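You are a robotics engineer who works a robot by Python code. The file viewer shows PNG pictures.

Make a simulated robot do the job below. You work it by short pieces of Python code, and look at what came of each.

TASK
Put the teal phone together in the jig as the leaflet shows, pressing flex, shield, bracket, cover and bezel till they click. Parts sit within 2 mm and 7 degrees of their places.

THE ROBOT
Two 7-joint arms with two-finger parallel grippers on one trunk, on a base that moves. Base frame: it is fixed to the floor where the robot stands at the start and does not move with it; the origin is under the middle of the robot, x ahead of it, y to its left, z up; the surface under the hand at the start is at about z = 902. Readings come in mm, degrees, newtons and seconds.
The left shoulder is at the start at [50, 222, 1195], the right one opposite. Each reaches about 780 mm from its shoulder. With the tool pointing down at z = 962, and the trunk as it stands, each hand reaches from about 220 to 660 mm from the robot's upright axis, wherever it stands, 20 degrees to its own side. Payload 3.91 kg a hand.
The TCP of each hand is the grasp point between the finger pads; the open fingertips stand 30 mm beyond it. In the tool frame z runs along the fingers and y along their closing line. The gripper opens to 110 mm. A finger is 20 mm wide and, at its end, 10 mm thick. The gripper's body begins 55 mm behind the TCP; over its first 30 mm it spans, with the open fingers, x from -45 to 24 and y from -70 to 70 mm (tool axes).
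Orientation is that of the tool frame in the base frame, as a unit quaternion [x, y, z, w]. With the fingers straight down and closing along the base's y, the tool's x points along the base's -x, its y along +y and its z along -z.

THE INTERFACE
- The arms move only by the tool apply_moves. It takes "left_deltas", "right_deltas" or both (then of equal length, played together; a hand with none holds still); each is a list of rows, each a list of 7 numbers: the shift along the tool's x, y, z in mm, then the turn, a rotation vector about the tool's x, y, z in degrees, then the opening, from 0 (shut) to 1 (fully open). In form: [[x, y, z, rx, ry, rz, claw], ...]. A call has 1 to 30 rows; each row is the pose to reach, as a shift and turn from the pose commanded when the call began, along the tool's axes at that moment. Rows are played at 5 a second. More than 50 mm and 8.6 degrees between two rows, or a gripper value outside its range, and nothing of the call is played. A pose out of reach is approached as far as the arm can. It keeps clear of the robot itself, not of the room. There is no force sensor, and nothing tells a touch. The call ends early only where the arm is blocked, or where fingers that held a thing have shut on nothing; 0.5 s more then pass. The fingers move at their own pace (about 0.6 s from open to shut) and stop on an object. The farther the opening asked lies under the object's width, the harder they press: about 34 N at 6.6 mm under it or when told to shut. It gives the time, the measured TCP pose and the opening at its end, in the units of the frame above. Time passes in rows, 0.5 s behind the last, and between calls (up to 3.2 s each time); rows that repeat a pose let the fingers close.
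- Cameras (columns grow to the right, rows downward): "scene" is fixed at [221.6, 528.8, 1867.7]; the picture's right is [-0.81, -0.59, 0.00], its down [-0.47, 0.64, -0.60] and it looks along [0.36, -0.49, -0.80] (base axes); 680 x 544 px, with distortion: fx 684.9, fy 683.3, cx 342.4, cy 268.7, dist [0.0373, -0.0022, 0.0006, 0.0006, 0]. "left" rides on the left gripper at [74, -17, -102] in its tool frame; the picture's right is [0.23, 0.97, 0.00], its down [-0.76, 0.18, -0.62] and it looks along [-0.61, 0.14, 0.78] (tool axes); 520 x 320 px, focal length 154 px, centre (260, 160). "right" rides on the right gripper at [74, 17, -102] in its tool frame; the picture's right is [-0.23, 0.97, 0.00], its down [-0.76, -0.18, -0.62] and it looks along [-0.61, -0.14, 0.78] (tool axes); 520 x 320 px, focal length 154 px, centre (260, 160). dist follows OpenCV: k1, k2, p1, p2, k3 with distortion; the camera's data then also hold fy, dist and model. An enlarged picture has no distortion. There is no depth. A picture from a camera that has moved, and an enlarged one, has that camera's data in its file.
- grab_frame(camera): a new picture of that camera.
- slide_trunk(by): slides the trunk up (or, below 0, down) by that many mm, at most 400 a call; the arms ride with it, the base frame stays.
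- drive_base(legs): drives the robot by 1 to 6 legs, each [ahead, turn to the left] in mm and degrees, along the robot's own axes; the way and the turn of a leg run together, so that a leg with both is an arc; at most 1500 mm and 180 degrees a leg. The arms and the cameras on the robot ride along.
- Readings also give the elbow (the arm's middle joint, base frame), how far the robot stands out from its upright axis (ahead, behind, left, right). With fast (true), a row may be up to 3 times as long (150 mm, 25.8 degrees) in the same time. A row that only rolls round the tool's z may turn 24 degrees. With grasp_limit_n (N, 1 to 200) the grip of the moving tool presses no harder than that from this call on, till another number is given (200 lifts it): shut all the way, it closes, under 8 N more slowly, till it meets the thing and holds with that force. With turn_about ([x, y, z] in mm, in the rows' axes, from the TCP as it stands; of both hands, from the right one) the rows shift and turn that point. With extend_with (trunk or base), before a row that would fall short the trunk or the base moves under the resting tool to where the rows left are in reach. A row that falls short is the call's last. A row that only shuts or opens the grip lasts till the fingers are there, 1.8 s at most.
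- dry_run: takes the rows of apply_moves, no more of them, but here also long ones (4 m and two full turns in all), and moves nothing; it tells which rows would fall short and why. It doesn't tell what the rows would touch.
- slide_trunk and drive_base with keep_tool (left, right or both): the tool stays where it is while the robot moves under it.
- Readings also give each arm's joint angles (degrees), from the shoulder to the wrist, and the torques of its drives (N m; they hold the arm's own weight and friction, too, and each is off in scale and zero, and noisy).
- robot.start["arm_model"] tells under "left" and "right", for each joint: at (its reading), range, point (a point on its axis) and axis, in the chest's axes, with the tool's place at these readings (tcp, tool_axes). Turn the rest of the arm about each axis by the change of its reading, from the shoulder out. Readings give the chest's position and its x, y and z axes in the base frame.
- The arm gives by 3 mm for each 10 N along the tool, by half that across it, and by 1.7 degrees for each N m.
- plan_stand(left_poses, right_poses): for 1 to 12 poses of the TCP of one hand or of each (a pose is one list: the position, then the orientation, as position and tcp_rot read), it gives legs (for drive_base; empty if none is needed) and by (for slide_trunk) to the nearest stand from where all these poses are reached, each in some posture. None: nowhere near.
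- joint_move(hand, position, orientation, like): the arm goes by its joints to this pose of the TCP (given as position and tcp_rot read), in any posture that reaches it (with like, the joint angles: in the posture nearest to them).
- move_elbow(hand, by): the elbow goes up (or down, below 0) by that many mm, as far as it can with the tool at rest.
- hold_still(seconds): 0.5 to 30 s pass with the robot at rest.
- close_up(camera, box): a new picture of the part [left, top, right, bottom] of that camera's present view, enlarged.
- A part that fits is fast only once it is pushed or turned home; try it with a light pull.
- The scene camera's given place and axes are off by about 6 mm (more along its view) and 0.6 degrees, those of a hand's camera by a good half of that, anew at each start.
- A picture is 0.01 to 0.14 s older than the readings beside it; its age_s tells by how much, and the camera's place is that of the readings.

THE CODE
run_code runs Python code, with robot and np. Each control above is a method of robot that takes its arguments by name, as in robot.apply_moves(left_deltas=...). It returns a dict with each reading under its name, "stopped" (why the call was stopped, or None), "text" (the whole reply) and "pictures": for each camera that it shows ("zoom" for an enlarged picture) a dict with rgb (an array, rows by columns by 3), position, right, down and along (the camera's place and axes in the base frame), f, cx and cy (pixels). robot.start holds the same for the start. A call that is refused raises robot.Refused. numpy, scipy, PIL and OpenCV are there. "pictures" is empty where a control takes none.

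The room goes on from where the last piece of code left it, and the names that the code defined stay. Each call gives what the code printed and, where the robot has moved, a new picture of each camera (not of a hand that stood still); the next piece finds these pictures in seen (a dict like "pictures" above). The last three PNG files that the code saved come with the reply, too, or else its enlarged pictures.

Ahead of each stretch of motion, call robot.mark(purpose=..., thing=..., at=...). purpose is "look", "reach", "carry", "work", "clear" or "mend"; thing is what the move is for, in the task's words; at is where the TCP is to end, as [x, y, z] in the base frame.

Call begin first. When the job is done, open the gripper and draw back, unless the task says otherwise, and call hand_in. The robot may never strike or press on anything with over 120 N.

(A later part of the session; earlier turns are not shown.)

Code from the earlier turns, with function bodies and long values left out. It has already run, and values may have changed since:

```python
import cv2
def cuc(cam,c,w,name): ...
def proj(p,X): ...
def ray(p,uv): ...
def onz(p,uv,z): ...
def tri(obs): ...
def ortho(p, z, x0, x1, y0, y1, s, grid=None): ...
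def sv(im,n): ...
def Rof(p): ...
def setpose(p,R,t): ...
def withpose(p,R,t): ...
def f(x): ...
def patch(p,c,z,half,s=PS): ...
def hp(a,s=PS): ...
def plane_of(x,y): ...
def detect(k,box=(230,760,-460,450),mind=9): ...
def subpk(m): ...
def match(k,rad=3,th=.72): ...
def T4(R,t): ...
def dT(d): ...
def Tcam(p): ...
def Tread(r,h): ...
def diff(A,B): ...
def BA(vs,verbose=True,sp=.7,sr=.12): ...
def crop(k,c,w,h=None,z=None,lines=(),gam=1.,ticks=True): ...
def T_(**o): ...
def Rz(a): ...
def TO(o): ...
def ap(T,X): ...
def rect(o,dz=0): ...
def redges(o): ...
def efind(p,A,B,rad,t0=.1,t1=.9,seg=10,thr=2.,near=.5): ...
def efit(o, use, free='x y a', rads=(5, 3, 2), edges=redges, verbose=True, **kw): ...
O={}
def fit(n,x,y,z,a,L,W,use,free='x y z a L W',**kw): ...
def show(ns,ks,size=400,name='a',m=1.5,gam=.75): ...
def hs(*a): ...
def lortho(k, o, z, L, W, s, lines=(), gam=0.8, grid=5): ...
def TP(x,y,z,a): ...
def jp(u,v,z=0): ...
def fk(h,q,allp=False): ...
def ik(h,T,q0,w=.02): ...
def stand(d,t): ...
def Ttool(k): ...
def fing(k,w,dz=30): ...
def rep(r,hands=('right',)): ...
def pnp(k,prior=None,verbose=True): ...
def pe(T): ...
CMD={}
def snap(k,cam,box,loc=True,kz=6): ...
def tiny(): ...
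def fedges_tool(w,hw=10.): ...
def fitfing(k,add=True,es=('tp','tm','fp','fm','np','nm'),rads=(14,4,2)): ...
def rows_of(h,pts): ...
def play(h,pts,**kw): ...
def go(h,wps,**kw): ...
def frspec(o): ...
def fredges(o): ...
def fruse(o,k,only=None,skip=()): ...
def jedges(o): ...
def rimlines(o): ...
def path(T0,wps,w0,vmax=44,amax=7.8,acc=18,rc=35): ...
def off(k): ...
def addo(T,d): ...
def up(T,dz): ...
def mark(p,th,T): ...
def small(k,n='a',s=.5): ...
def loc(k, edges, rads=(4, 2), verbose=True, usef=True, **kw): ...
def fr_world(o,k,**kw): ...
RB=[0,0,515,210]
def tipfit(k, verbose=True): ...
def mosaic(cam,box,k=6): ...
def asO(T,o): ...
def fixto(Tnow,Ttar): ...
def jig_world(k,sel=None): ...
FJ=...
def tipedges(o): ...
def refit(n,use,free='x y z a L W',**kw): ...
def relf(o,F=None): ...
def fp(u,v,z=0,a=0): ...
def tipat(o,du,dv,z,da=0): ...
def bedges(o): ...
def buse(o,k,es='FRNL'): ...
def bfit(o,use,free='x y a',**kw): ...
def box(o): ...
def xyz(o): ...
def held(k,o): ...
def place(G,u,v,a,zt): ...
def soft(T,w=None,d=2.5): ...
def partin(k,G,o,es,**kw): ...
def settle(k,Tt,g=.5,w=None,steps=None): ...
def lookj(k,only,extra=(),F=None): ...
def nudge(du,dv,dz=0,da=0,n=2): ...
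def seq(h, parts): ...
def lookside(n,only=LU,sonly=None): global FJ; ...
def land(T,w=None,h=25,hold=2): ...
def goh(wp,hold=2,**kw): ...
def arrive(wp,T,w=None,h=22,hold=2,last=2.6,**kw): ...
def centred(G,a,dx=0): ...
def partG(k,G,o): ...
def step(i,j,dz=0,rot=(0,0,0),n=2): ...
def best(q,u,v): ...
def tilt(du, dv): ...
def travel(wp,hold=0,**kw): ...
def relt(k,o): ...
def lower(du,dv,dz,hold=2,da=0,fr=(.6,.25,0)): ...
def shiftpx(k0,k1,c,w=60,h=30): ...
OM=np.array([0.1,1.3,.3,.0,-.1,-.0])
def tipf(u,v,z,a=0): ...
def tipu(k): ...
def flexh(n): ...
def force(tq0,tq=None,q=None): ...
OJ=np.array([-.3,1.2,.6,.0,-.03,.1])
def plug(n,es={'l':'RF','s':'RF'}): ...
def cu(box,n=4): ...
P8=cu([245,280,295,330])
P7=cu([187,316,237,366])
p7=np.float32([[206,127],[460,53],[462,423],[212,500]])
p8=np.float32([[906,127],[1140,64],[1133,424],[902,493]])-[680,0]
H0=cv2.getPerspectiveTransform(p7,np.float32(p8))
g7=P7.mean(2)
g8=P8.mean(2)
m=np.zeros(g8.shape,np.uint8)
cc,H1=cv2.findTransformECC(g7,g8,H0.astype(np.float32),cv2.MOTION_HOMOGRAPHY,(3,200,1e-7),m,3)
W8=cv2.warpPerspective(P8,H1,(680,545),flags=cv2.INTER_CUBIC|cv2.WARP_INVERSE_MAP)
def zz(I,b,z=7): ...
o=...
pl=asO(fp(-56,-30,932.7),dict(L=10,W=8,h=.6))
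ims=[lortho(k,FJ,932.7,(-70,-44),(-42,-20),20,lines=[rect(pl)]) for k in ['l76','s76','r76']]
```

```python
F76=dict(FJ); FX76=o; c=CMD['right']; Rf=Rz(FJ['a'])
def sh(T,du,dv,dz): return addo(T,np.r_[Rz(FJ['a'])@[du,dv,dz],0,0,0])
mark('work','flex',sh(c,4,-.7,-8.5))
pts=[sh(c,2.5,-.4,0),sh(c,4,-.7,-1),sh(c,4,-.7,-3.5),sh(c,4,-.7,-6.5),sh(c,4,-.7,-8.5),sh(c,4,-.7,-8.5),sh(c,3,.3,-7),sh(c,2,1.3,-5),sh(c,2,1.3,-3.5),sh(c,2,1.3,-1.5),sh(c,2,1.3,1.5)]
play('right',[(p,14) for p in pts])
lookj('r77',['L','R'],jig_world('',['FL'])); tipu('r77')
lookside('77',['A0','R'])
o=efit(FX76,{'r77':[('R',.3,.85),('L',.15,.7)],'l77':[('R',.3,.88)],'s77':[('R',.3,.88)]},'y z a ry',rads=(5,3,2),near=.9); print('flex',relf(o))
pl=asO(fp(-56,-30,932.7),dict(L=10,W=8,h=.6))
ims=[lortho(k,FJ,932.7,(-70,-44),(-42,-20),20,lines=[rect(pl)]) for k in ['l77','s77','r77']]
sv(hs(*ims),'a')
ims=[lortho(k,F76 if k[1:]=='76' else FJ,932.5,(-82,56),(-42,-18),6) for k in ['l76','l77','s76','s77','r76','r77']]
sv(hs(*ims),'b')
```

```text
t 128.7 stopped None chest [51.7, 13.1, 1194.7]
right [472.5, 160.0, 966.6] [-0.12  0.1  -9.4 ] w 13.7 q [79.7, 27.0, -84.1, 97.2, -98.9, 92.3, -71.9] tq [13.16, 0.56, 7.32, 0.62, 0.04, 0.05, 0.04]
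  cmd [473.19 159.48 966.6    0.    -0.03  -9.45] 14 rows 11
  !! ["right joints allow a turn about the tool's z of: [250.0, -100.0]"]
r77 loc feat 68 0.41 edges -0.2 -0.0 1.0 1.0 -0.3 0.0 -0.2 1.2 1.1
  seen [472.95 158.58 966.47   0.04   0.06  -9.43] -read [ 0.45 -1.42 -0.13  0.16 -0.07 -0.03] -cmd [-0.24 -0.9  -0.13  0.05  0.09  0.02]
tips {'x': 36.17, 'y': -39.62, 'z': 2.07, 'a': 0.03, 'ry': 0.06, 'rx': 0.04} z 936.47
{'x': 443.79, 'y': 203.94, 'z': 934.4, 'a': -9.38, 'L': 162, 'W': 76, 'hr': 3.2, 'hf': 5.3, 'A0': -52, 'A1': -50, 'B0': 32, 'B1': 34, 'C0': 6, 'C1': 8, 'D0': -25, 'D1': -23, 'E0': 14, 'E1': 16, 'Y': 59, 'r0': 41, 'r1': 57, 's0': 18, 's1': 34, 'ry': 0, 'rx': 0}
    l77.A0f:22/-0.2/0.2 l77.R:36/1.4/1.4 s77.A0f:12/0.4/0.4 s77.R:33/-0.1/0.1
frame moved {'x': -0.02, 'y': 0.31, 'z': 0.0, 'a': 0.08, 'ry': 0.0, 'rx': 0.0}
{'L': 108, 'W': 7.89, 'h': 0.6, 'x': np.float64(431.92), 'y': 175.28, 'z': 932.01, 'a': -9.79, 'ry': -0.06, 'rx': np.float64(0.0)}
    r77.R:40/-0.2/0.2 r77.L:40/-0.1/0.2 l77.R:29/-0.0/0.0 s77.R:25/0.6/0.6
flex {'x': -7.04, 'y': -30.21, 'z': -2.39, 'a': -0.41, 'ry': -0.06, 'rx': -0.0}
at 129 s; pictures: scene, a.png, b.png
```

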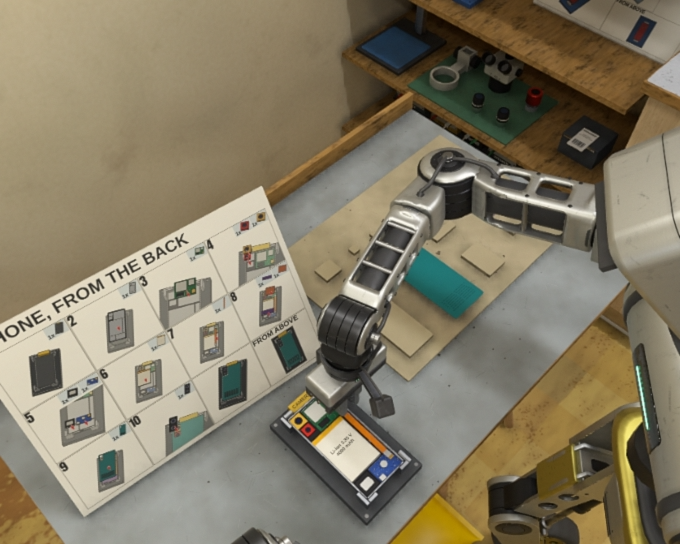

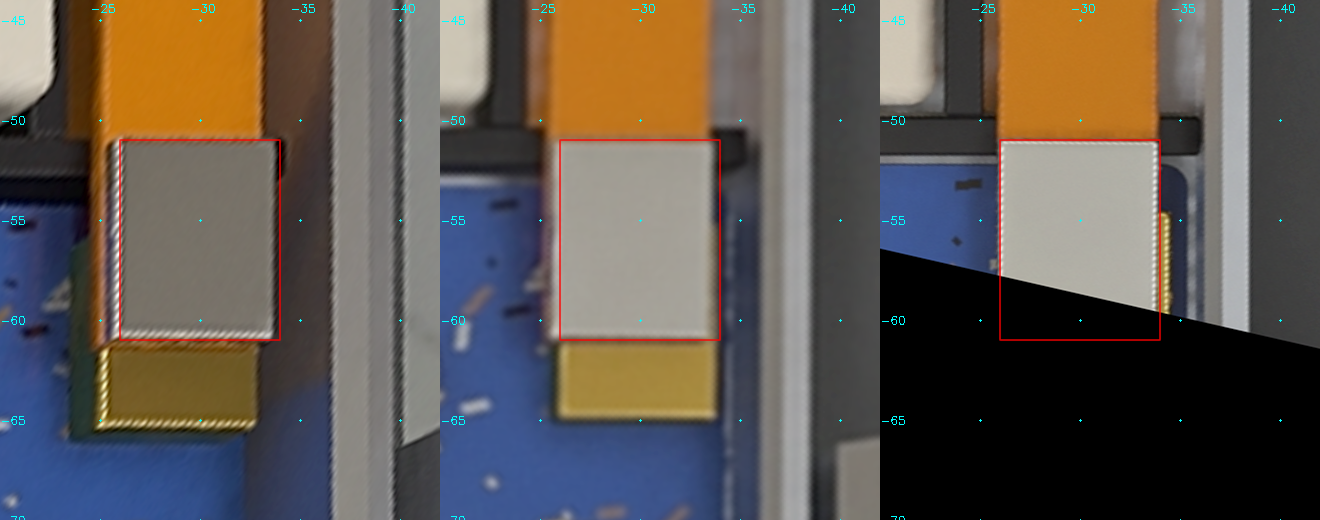

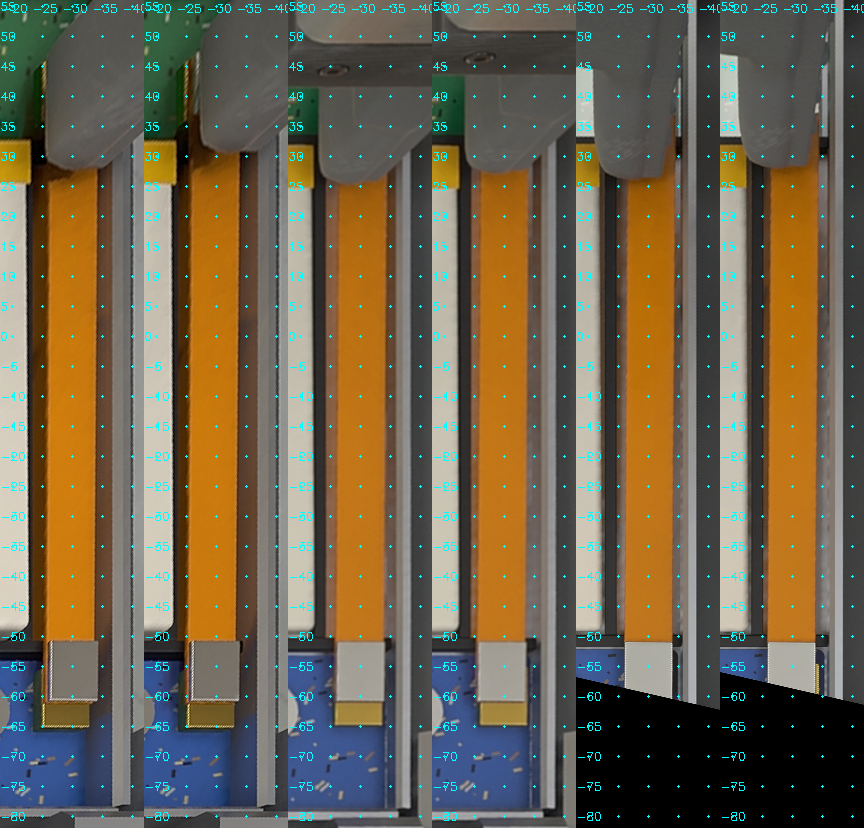

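```python
P9=cu([85,445,135,495])
p9=np.float32([[196,150],[470,49],[487,400],[218,499]])
H0=cv2.getPerspectiveTransform(p7,p9); g9=P9.mean(2)
m=np.zeros(g9.shape,np.uint8); cv2.fillPoly(m,[np.int32([[185,145],[485,35],[505,420],[210,530]])],255)
cv2.fillPoly(m,[np.int32([[208,90],[400,35],[418,90],[425,365],[255,430],[225,400]])],0)
cc,H9=cv2.findTransformECC(g7,g9,H0.astype(np.float32),cv2.MOTION_HOMOGRAPHY,(3,200,1e-7),m,3); print(cc)
W9=cv2.warpPerspective(P9,H9,(680,545),flags=cv2.INTER_CUBIC|cv2.WARP_INVERSE_MAP)
sv(np.concatenate([zz(P7,[230,310,430,450],4),zz(W9,[230,310,430,450],4)],1),'a')
sv(hs(zz(P7,[345,70,425,200],6),zz(W9,[345,70,425,200],6)),'b')
P10=cu([207,358,259,410]); sv(P10.astype(np.uint8),'c')
```

```text
0.9980683849220122
at 129 s; pictures: a.png, b.png, c.png
```

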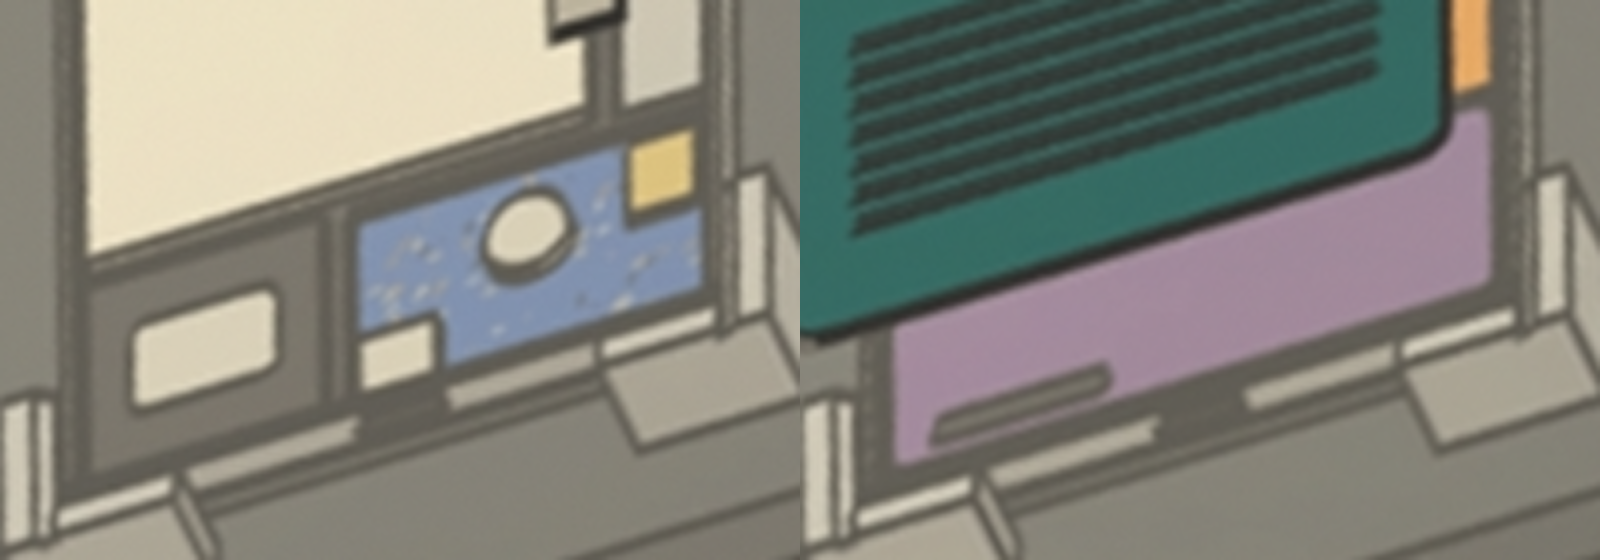

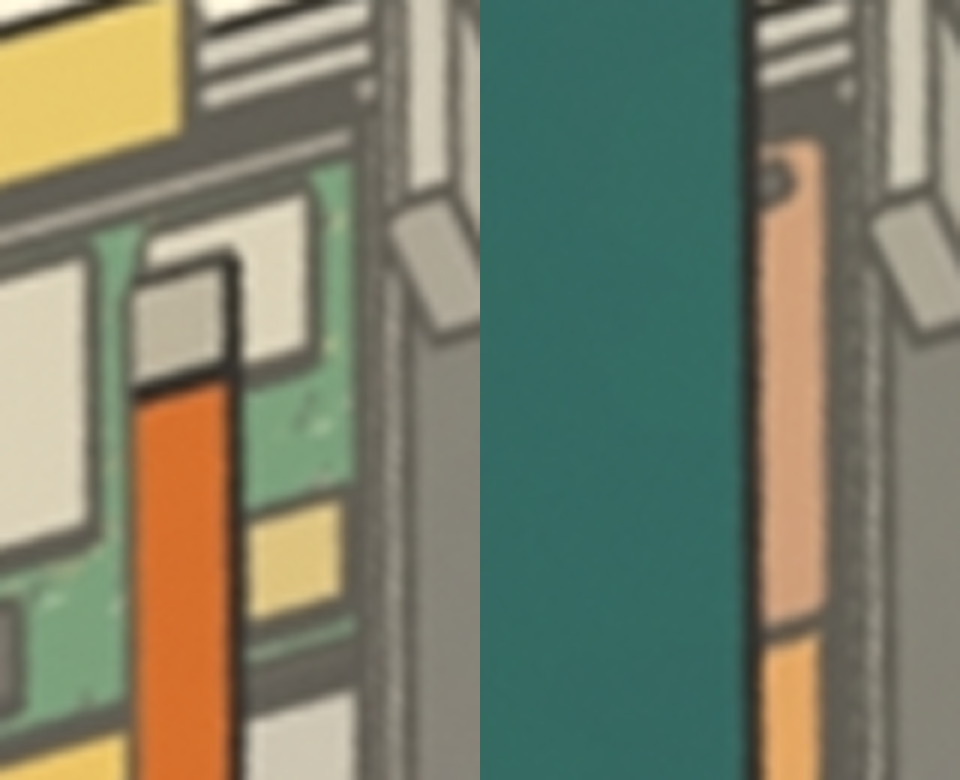

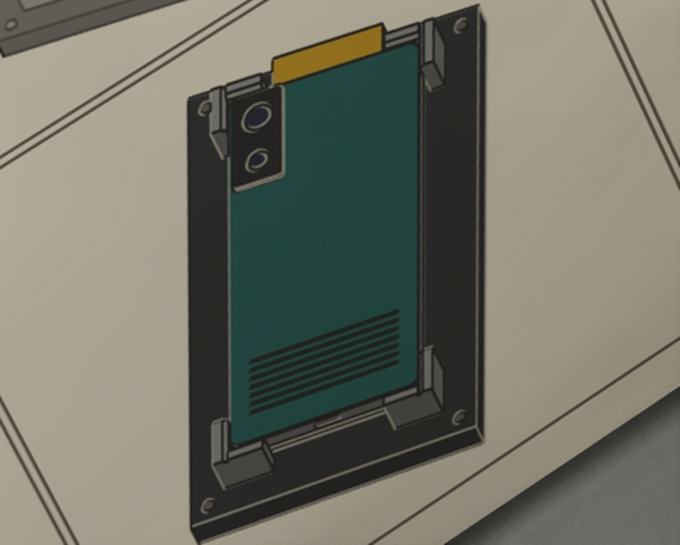

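```python
print(OM,OJ)
o=O['shield']; Tg=tipat(o,-2,0,915.45); Tc_=addo(Tg,np.array(OM,float)); w=61
mark('reach','shield',Tg); c=CMD['right']
travel([(up(c,14),14),(TP(490,100,998,-9.4),25),(TP(540,-150,995,-9.3),w),(up(Tc_,32),w),(up(Tc_,14),w,16),(up(Tc_,8),w,7)],hold=1)
snap('r78','right',RB)
o=bfit(O['shield'],{'r78':['N',('R',.55,.9),('L',.1,.45),'F']},'x y a'); relt('r78',o)
sv(crop('r78',xyz(o),700,500,z=1.4,lines=box(o),gam=.8),'a')
```

```text
[ 0.1  1.3  0.3  0.  -0.1 -0. ] [-0.3   1.2   0.6   0.   -0.03  0.1 ]
t 132.6 stopped None chest [52.4, 12.9, 1196.4]
right [596.5, -346.5, 952.8] [ 0.01 -0.11 -9.18] w 59.6 q [72.8, 99.0, -85.7, 91.1, -87.6, 77.1, -149.7] tq [3.9, 2.73, 7.06, -0.22, -0.15, -0.1, 0.03]
  cmd [ 596.73 -345.58  953.75    0.02   -0.1    -9.28] 61.0 rows 18
  !! ["right joints allow a turn about the tool's z of: [320.0, -20.0]"]
r78 pnp n 48 med 0.3 inl 40
  seen [ 596.89 -346.67  952.86    0.04   -0.17   -9.27] -read [ 0.39 -0.17  0.06  0.02 -0.06 -0.09] -cmd [ 0.16 -1.1  -0.89  0.01 -0.08  0.02]
{'x': 598.93, 'y': -347.37, 'z': 916.73, 'a': -9.28, 'L': 44.41, 'W': 49.02, 'h': 0.5}
    r78.Nb:23/0.1/0.1 r78.R:8/0.2/0.2 r78.L:9/0.1/0.1 r78.F:20/1.2/1.2
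tip rel part (z over mat) {'x': -2.03, 'y': 0.38, 'z': 14.99, 'a': 0.01, 'ry': -0.17, 'rx': 0.04}
at 133 s; pictures: scene, right, a.png
```

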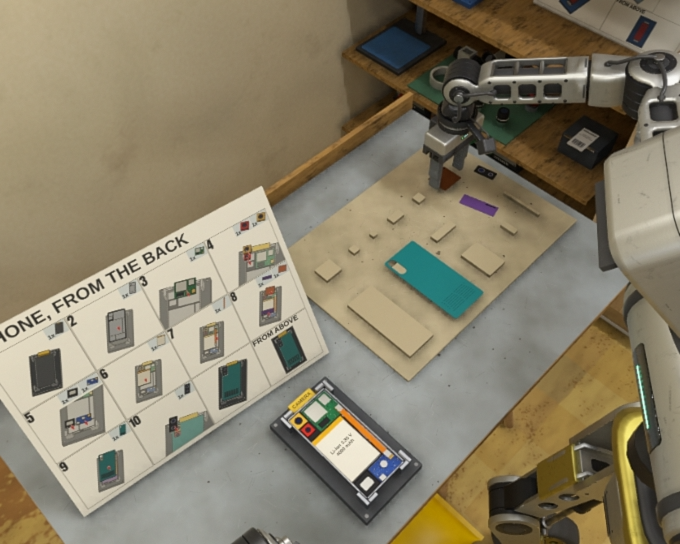

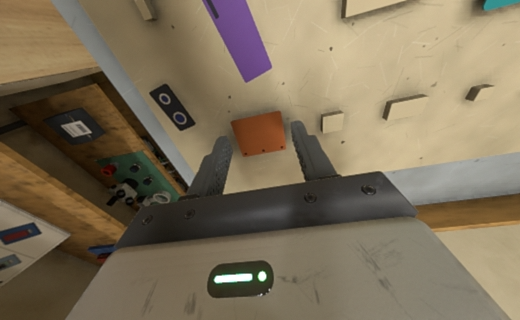

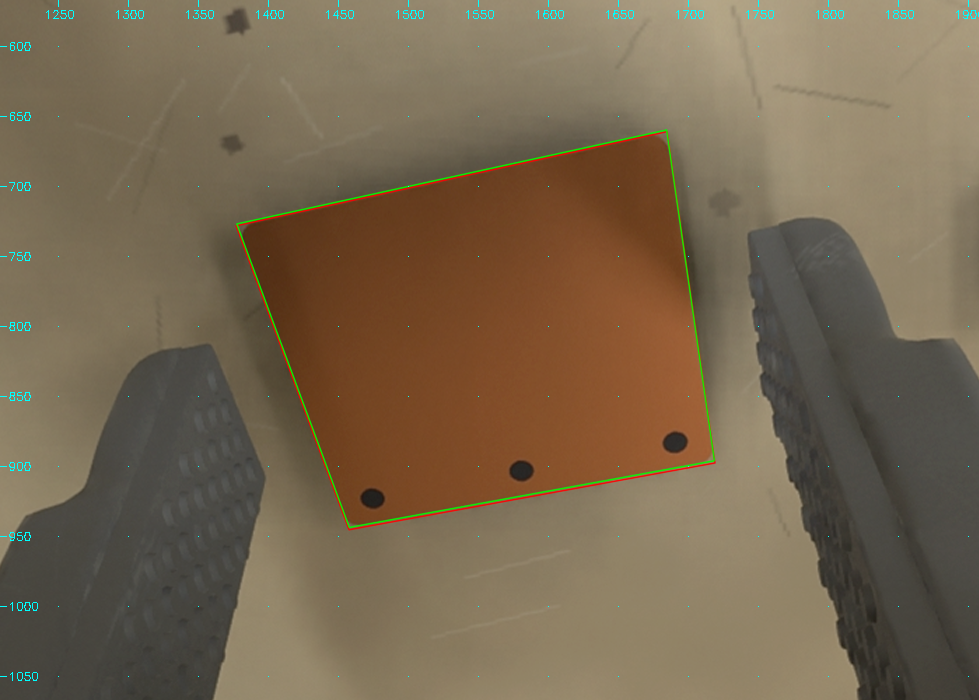

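```python
O['shield']={**o,'L':44,'W':49,'h':.7}
lower(0,0,-7.6)
snap('r79','right',RB)
o=bfit(O['shield'],{'r78':'FRNL','r79':['N',('R',.75,.92),('L',.08,.25),'F']},'x y a z L'); relt('r79',o)
sv(crop('r79',xyz(o),700,500,z=1.4,lines=box(o),gam=.8),'a')
lookside('79'); 
fx=efit(FX76,{'l79':[('R',.15,.85)],'s79':[('R',.15,.85)]},'y a',rads=(5,3,2),near=.9); print('flex',relf(fx))
sv(hs(lortho('s79',FJ,932.7,(-86,86),(-44,44),6),lortho('l79',FJ,932.7,(-86,86),(-44,44),6)),'b')
```

```text
t 133.7 stopped None chest [52.4, 12.9, 1196.4]
right [597.4, -346.1, 945.8] [ 0.13 -0.22 -9.29] w 59.6 q [72.1, 98.7, -86.4, 91.0, -87.5, 75.7, -149.6] tq [4.15, 2.9, 6.94, -0.22, -0.09, 0.02, 0.01]
  cmd [ 596.73 -345.58  946.15    0.02   -0.1    -9.28] 61.0 rows 5
  !! ["right joints allow a turn about the tool's z of: [320.0, -20.0]"]
r79 pnp n 49 med 0.28 inl 44
  seen [ 596.72 -346.12  945.85    0.05   -0.22   -9.28] -read [-0.68 -0.02  0.05 -0.08  0.02  0.01] -cmd [-0.01 -0.55 -0.3   0.01 -0.12  0.01]
{'x': 598.9, 'y': -347.37, 'z': 916.61, 'a': -9.25, 'L': 44.08, 'W': 49, 'h': 0.7}
    r78.F:20/-0.0/0.0 r78.R:17/0.0/0.0 r78.Nb:23/0.1/0.1 r78.L:17/-0.0/0.1 r79.Nb:24/-0.0/0.1 r79.R:4/-0.0/0.0 r79.L:4/0.1/0.2 r79.F:20/0.0/0.0
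tip rel part (z over mat) {'x': -2.24, 'y': 0.91, 'z': 7.98, 'a': -0.03, 'ry': -0.22, 'rx': 0.05}
{'x': 443.85, 'y': 203.91, 'z': 934.4, 'a': -9.45, 'L': 162, 'W': 76, 'hr': 3.2, 'hf': 5.3, 'A0': -52, 'A1': -50, 'B0': 32, 'B1': 34, 'C0': 6, 'C1': 8, 'D0': -25, 'D1': -23, 'E0': 14, 'E1': 16, 'Y': 59, 'r0': 41, 'r1': 57, 's0': 18, 's1': 34, 'ry': 0, 'rx': 0}
    l79.A0f:22/-0.3/0.3 l79.A1t:29/0.1/0.1 l79.C0t:10/0.0/0.0 l79.D0t:31/0.0/0.1 l79.R:40/1.3/1.3 s79.A0f:12/0.1/0.1 s79.A0bf:8/1.1/1.1 s79.A1t:20/-0.1/0.1 s79.C0t:8/-0.1/0.1 s79.C1f:8/1.1/1.1 s79.D0t:29/-0.2/0.2 s79.D1f:29/1.7/1.7 s79.R:40/-0.1/0.1
frame moved {'x': 0.06, 'y': -0.02, 'z': 0.0, 'a': -0.07, 'ry': 0.0, 'rx': 0.0}
{'L': 108, 'W': 7.89, 'h': 0.6, 'x': np.float64(431.92), 'y': 175.5, 'z': 932.22, 'a': -9.87, 'ry': 0.05, 'rx': np.float64(0.0)}
    l79.R:33/0.0/0.1 s79.R:30/-0.0/0.1
flex {'x': -7.1, 'y': -29.98, 'z': -2.18, 'a': -0.42, 'ry': 0.05, 'rx': 0.0}
at 134 s; pictures: scene, right, a.png, b.png
```

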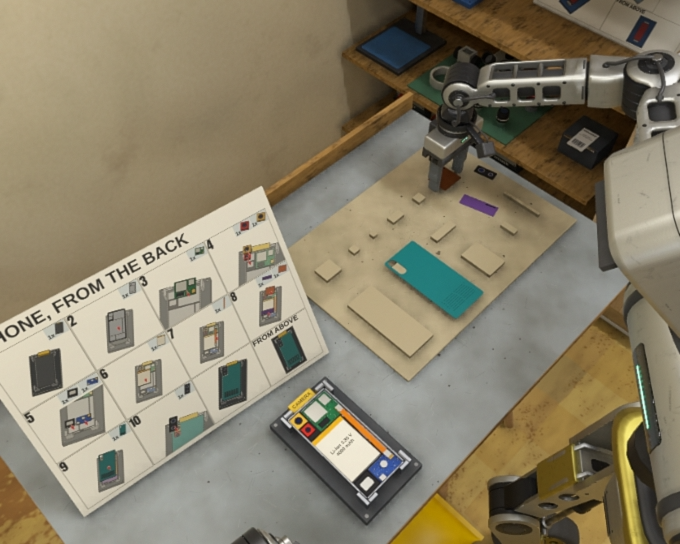

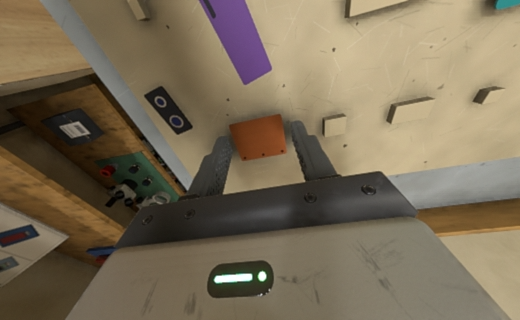

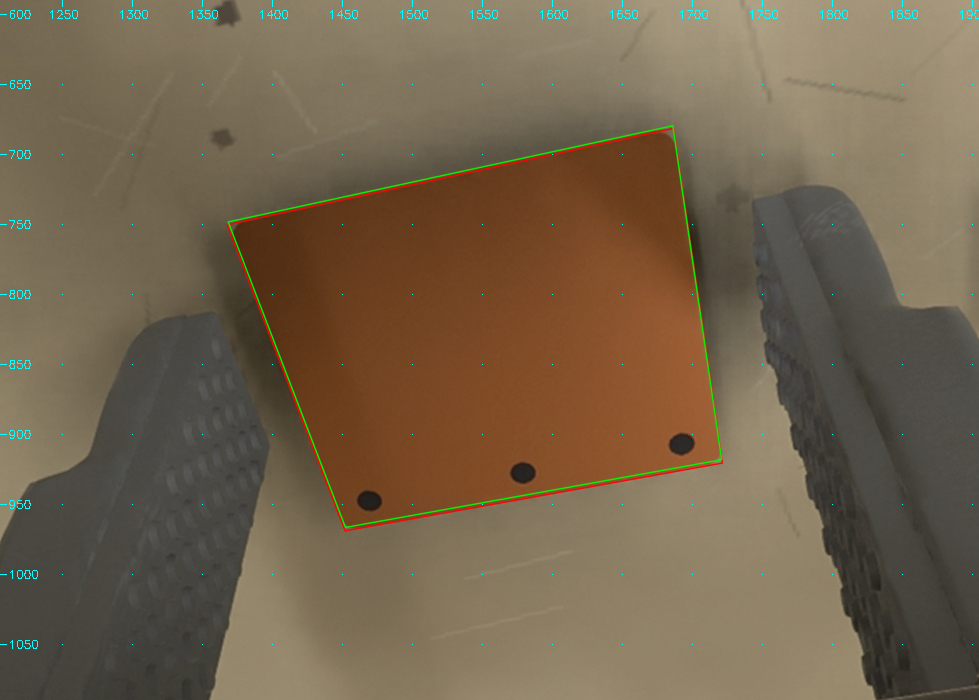

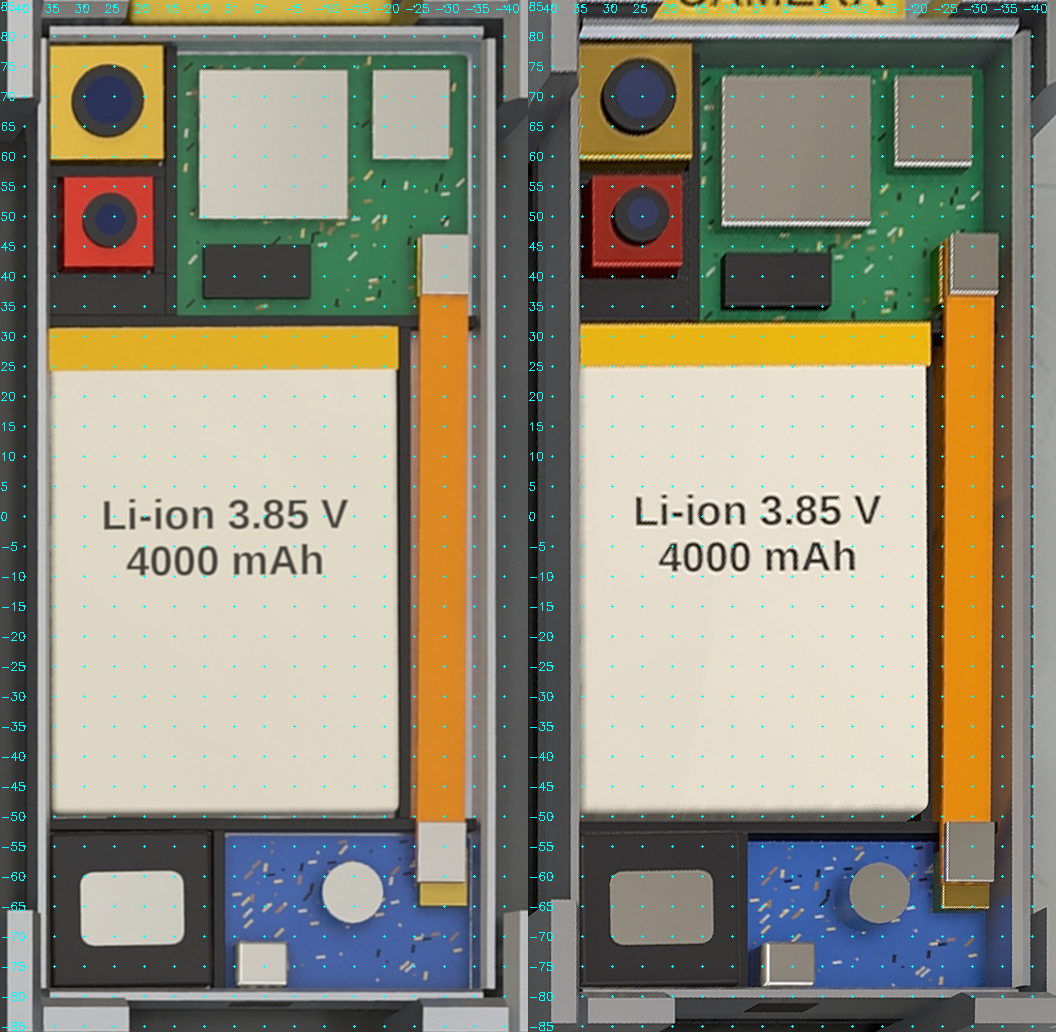

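```python
ch=asO(fp(62.3,-2.2,931.5),dict(L=25,W=25,h=1.4))
ch=efit(ch,{'s79':'FRNL','l79':'FR'},'x y z a L W',rads=(6,3,2),near=.9); print(relf(ch))
ch2=asO(fp(67.3,-25.3,931.5),dict(L=15,W=13,h=1.4))
ch2=efit(ch2,{'s79':'FRNL','l79':'FR'},'x y z a L W',rads=(6,3,2),near=.9); print(relf(ch2))
for u in (42,-56):
    pl=efit(asO(fp(u,-30,932.7),dict(L=10,W=8,h=.6)),{'s79':'FRNL','l79':'FR'},'x y z',rads=(4,3,2),near=.9); print(relf(pl))
for n in ('68','70','72','73','74','75'):
    f=efit(asO(fp(-8,-31,932.2),dict(L=108,W=7.9,h=.6)),{'r'+n:[('R',.55,.85),('L',.15,.45)],'l'+n:[('R',.55,.88)],'s'+n:[('R',.6,.88)]},'y z a',rads=(8,5,3,2),near=.9,verbose=False); print(n,round(f['a'],2),round(f['y'],2),round(f['z'],2))
```

```text
{'L': 24.81, 'W': 24.69, 'h': 1.4, 'x': 505.04, 'y': 191.77, 'z': 931.54, 'a': -9.5, 'ry': np.float64(0.0), 'rx': np.float64(0.0)}
    s79.F:7/0.0/0.0 s79.R:7/-0.0/0.0 s79.N:7/-0.0/0.0 s79.L:7/-0.0/0.0 l79.F:8/-0.0/0.0 l79.R:5/0.0/0.1
{'x': 62.35, 'y': -1.92, 'z': -2.86, 'a': -0.04, 'ry': 0.0, 'rx': 0.0}
{'L': 14.85, 'W': 12.76, 'h': 1.4, 'x': 506.18, 'y': 168.3, 'z': 931.55, 'a': -9.58, 'ry': np.float64(0.0), 'rx': np.float64(0.0)}
    s79.F:3/0.0/0.0 s79.R:4/-0.0/0.0 s79.N:3/-0.0/0.0 s79.L:4/0.0/0.0 l79.F:4/-0.0/0.0 l79.R:3/0.0/0.0
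{'x': 67.33, 'y': -24.89, 'z': -2.85, 'a': -0.12, 'ry': 0.0, 'rx': 0.0}
{'L': 10, 'W': 8, 'h': 0.6, 'x': 480.27, 'y': 167.03, 'z': 932.73, 'a': np.float64(-9.45), 'ry': np.float64(0.0), 'rx': np.float64(0.0)}
    s79.F:2/0.4/0.4 s79.R:2/-1.1/1.1 s79.N:2/0.1/0.1 s79.L:2/0.0/0.1 l79.F:2/-0.3/0.3 l79.R:2/0.1/0.1
{'x': 41.98, 'y': -30.39, 'z': -1.67, 'a': 0.0, 'ry': 0.0, 'rx': 0.0}
{'L': 10, 'W': 8, 'h': 0.6, 'x': 383.75, 'y': 183.84, 'z': 932.76, 'a': np.float64(-9.45), 'ry': np.float64(0.0), 'rx': np.float64(0.0)}
    s79.F:2/0.6/0.6 s79.R:3/0.1/0.1 s79.N:2/0.4/0.4 s79.L:3/0.2/0.2 l79.F:4/0.0/0.1 l79.R:4/-0.0/0.1
{'x': -55.98, 'y': -29.67, 'z': -1.64, 'a': 0.0, 'ry': 0.0, 'rx': 0.0}
68 -9.95 174.25 932.23
70 -9.83 174.99 932.18
72 -9.44 174.33 932.74
73 -9.47 174.14 932.68
74 -9.57 174.51 932.19
75 -9.72 175.0 932.32
at 134 s; pictures: none, as the robot has not moved
```

```python
O['shield']={**o,'L':44}
step(0,-.8,-.75,n=2)
play('right',[(CMD['right'],0)],grasp_limit_n=6)
snap('r80','right',RB)
o=bfit(O['shield'],{'r80':['N',('R',.75,.92),('L',.08,.25),('R',.08,.2),'F']},'x y a z'); relt('r80',o); G=held('r80',o)
sv(crop('r80',xyz(o),700,500,z=1.4,lines=box(o),gam=.8),'a')
```

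```text
t 134.2 stopped None chest [52.4, 12.9, 1196.4]
right [597.4, -346.1, 945.9] [-0.1  -0.24 -9.18] w 59.6 q [72.1, 98.8, -86.4, 91.0, -87.5, 75.8, -149.6] tq [4.34, 3.09, 6.91, -0.21, -0.08, -0.02, 0.01]
  cmd [ 597.12 -346.28  945.4     0.02   -0.1    -9.28] 61.0 rows 2
  !! ["right joints allow a turn about the tool's z of: [320.0, -20.0]"]
t 135.9 stopped None chest [52.4, 12.9, 1196.4]
right [597.4, -346.1, 945.9] [ 0.02 -0.23 -9.29] w 48.4 q [72.1, 98.8, -86.4, 91.0, -87.5, 75.8, -149.6] tq [4.23, 2.85, 6.9, -0.27, -0.09, -0.02, 0.0]
  cmd [ 597.12 -346.28  945.4     0.02   -0.1    -9.28] 0 rows 1
  !! ["right joints allow a turn about the tool's z of: [320.0, -20.0]"]
r80 pnp n 48 med 0.27 inl 42
  seen [ 596.7  -346.16  945.93    0.04   -0.21   -9.28] -read [-0.7  -0.06  0.03  0.02  0.01  0.01] -cmd [-0.42  0.12  0.53  0.01 -0.12  0.  ]
{'x': 599.29, 'y': -346.57, 'z': 916.69, 'a': -9.62, 'L': 44, 'W': 49, 'h': 0.7}
    r80.Nb:24/0.1/0.2 r80.R:4/-0.3/0.3 r80.L:4/-0.2/0.2 r80.R:2/1.2/1.2 r80.F:20/0.1/0.2
tip rel part (z over mat) {'x': -2.51, 'y': -0.01, 'z': 8.06, 'a': 0.34, 'ry': -0.21, 'rx': 0.04}
in tip frame {'x': 2.52, 'y': -0.01, 'z': 0.75, 'a': -0.34, 'ry': 0.21, 'rx': -0.04}
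at 136 s; pictures: scene, right, a.png
```

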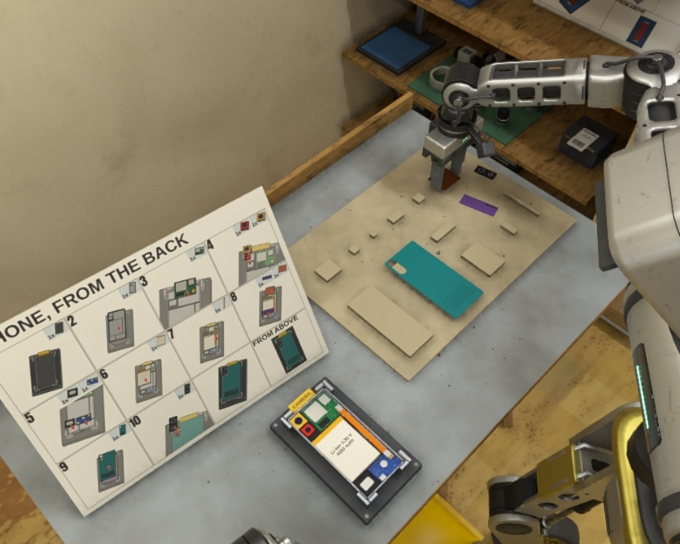

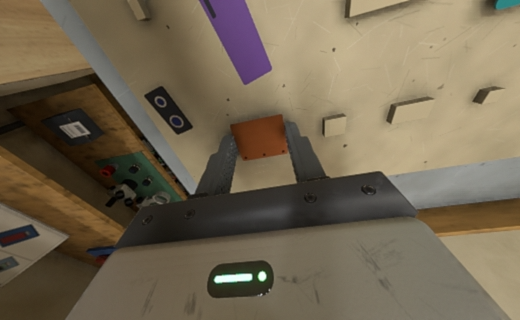

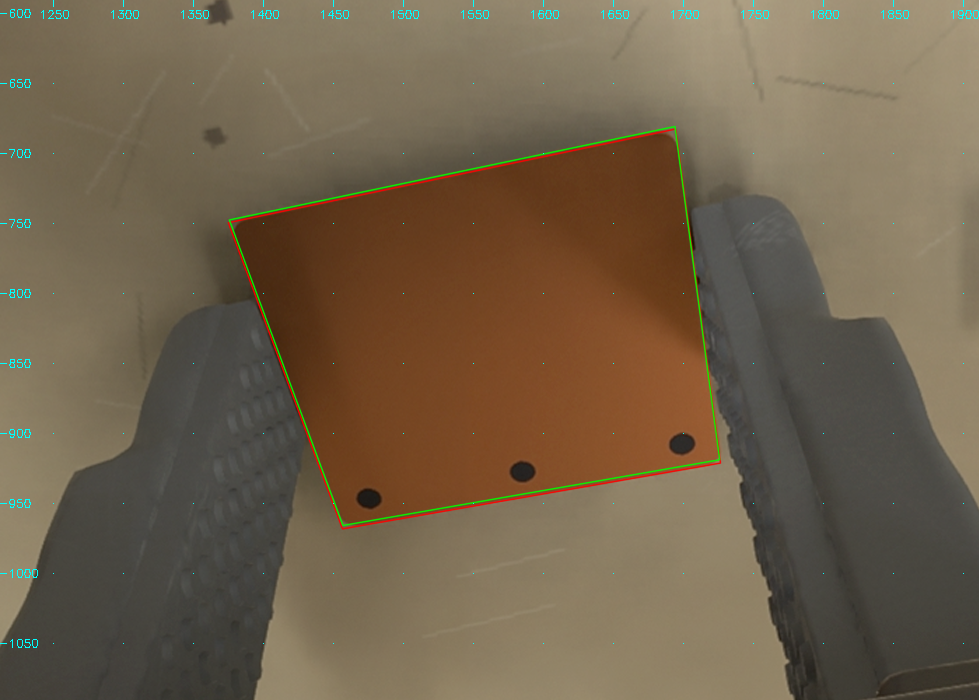

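```python
Tg=place(G,56.4,-10.8,0,935); mark('carry','shield',Tg); c=CMD['right']
play('right',[(up(c,d),0) for d in (1.5,3.2,5)])
snap('r81','right',RB)
o1=bfit(asO(Ttool('r81')@G,o),{'r81':['N',('R',.75,.92),('L',.08,.25),('R',.08,.2),'F']},'x y a z'); G1=held('r81',o1)
shiftpx('r80','r81',(1585,925),130,35)
sv(crop('r81',xyz(o1),700,500,z=1.4,lines=box(o1),gam=.8),'a')
```

```text
t 136.8 stopped None chest [52.4, 12.9, 1196.4]
right [597.2, -346.1, 952.4] [ 0.02 -0.23 -9.18] w 48.4 q [72.4, 99.0, -85.7, 91.0, -87.5, 76.6, -149.8] tq [4.48, 2.97, 7.0, -0.47, 0.02, 0.07, -0.03]
  cmd [ 597.12 -346.28  950.4     0.02   -0.1    -9.28] 0 rows 3
  !! ["right joints allow a turn about the tool's z of: [320.0, -20.0]"]
r81 pnp n 51 med 0.29 inl 43
  seen [ 597.07 -346.93  950.6     0.04   -0.23   -9.26] -read [-0.13 -0.83 -1.8   0.02 -0.01 -0.08] -cmd [-0.05 -0.66  0.2   0.   -0.14  0.03]
{'x': 599.68, 'y': -347.34, 'z': 921.36, 'a': -9.57, 'L': 44, 'W': 49, 'h': 0.7, 'ry': np.float64(-0.02), 'rx': np.float64(0.0)}
    r81.Nb:24/0.1/0.1 r81.R:4/-0.3/0.3 r81.L:4/-0.1/0.1 r81.R:2/1.1/1.1 r81.F:20/0.1/0.2
in tip frame {'x': 2.52, 'y': -0.0, 'z': 0.75, 'a': -0.31, 'ry': 0.21, 'rx': -0.04}
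shift (row,col) [-0.01  0.  ]
at 137 s; pictures: scene, right, a.png
```

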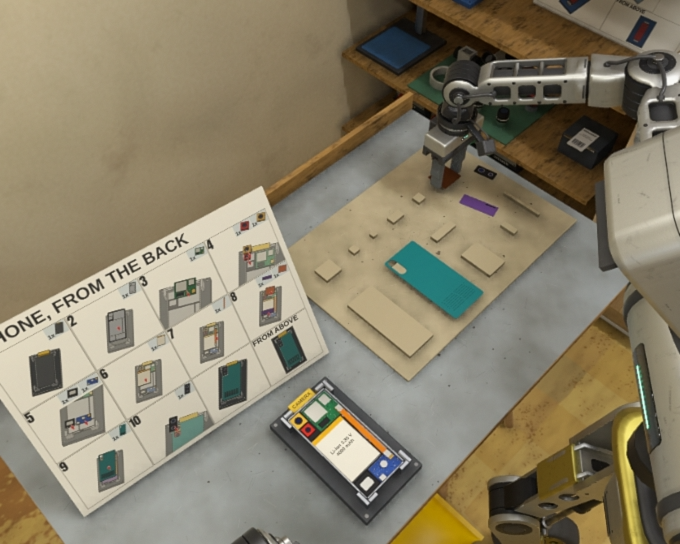

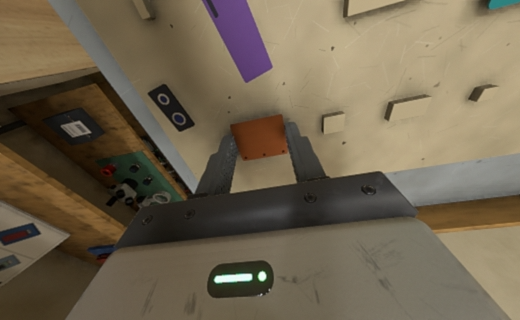

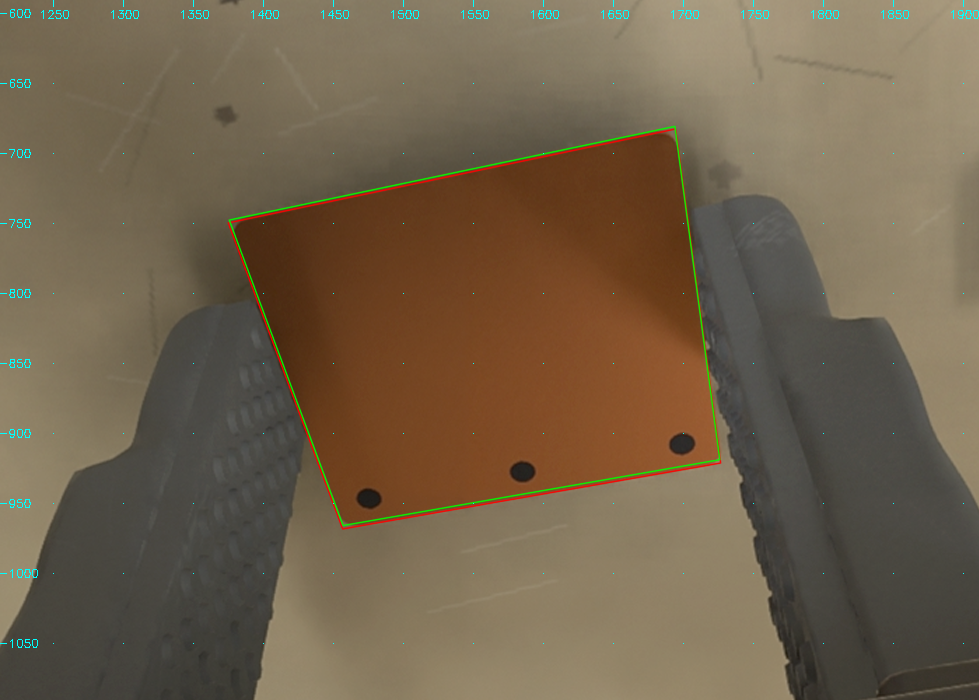

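```python
G=G1; o=o1; Tg=place(G,56.4,-10.8,0,935); OJ=np.array([0,1.0,.3,0,-.03,0]); Tc_=addo(Tg,OJ); mark('carry','shield',Tg); c=CMD['right']
travel([(up(c,25),None),(TP(540,-150,992,-9.3),None),(TP(490,90,995,-9.3),None),(up(Tc_,20),None),(up(Tc_,11),None,14),(up(Tc_,5),None,6)],hold=1)
lookj('r82',['L','R'],jig_world('',['FL'])); shiftpx('r81','r82',(1585,900),100,25); q=partG('r82',G,o)
sv(crop('r82',xyz(q),700,500,z=1.4,lines=box(q),gam=.8),'a')
```

```text
t 140.5 stopped None chest [52.4, 12.9, 1195.9]
right [493.5, 184.0, 971.3] [-0.1  -0.12 -9.29] w 48.4 q [80.7, 22.6, -83.6, 88.2, -98.9, 92.5, -76.6] tq [13.22, 0.06, 6.96, 0.64, -0.17, -0.12, 0.04]
  cmd [495.23 185.39 970.3    0.    -0.03  -9.14] 0.0 rows 18
  !! ["right joints allow a turn about the tool's z of: [250.0, -90.0]"]
r82 loc feat 65 0.13 edges 0.0 -0.0 -0.1 -0.0 -0.3 1.5
  seen [494.38 183.02 971.26   0.01  -0.21  -9.28] -read [ 0.88 -0.98 -0.04  0.1  -0.1   0.01] -cmd [-0.85 -2.37  0.96 -0.02 -0.18 -0.14]
shift (row,col) [0.28 0.05]
part {'x': 55.9, 'y': -12.29, 'z': 7.62, 'a': -0.14, 'ry': 0.0, 'rx': -0.03} tip z 941.26
at 141 s; pictures: scene, right, a.png
```

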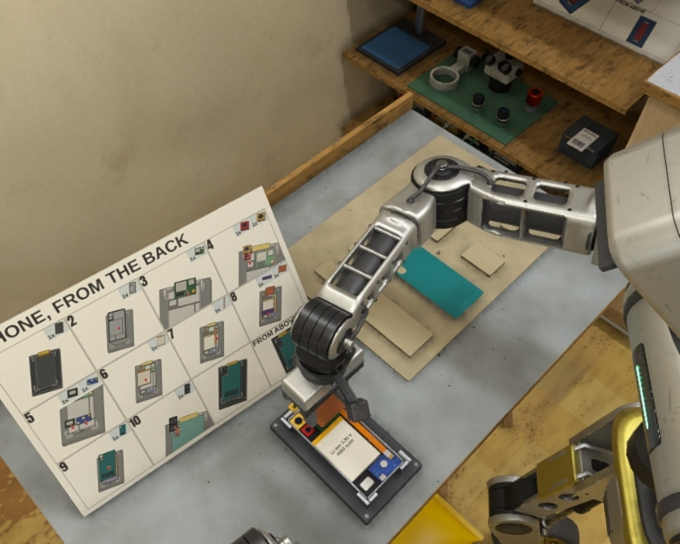

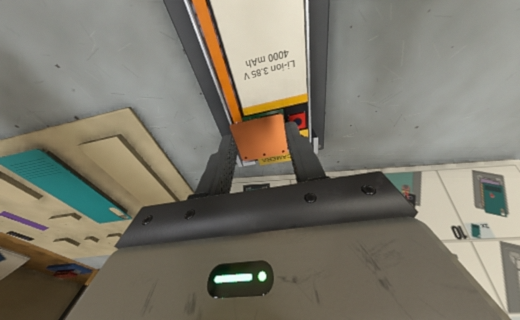

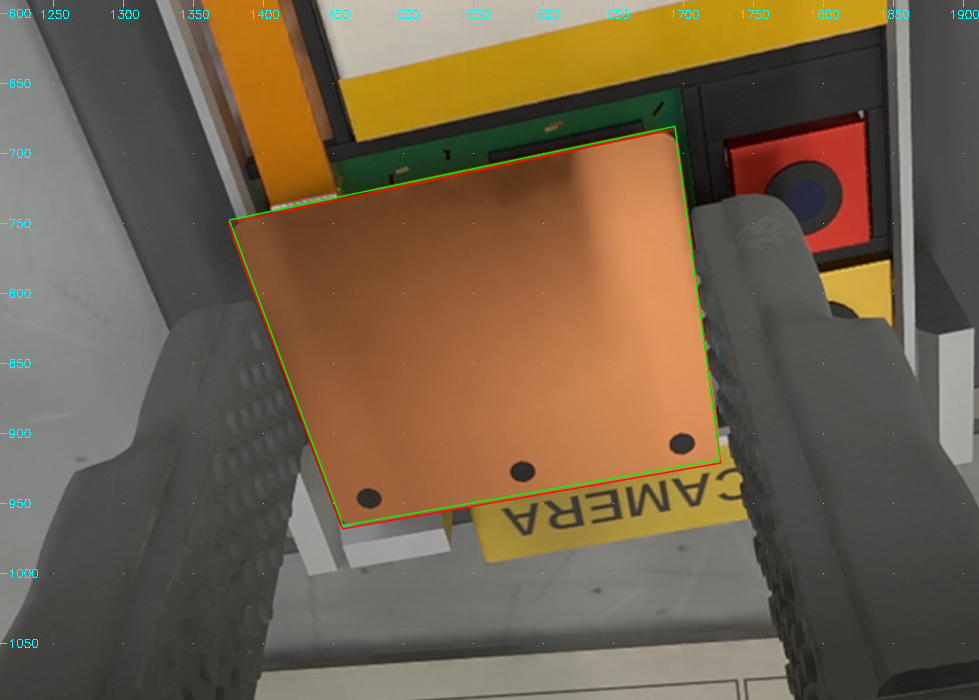

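```python
lower(.2,.9,-5.2)
lookj('r83',['L','R'],jig_world('',['FL'])); q=partG('r83',G,o); best(q,56.4,-10.8)
sv(crop('r83',xyz(q),700,500,z=1.4,lines=box(q),gam=.8),'a')
```

```text
t 141.8 stopped None chest [52.4, 12.9, 1195.9]
right [494.6, 185.0, 965.1] [-0.1  -0.12 -9.29] w 48.4 q [80.1, 22.4, -84.0, 87.8, -99.4, 91.9, -76.9] tq [13.09, -0.19, 7.06, 0.35, 0.01, -0.04, -0.02]
  cmd [495.57 186.25 965.1    0.    -0.03  -9.14] 0.0 rows 5
  !! ["right joints allow a turn about the tool's z of: [260.0, -90.0]"]
r83 loc feat 58 0.13 edges 0.1 -0.0 -0.1 0.1 -0.2 1.2
  seen [494.98 183.96 965.25   0.04  -0.19  -9.28] -read [ 0.38 -1.04  0.15  0.14 -0.09  0.01] -cmd [-0.59 -2.29  0.15  0.01 -0.16 -0.14]
part {'x': 56.33, 'y': -11.25, 'z': 1.61, 'a': -0.14, 'ry': 0.02, 'rx': 0.0} tip z 935.25
best steps [(0.45, 0, 0, [56.33, -11.25]), (0.69, 0, 1, [55.71, -10.47]), (0.71, 1, 0, [57.11, -10.63])]
at 142 s; pictures: scene, right, a.png
```

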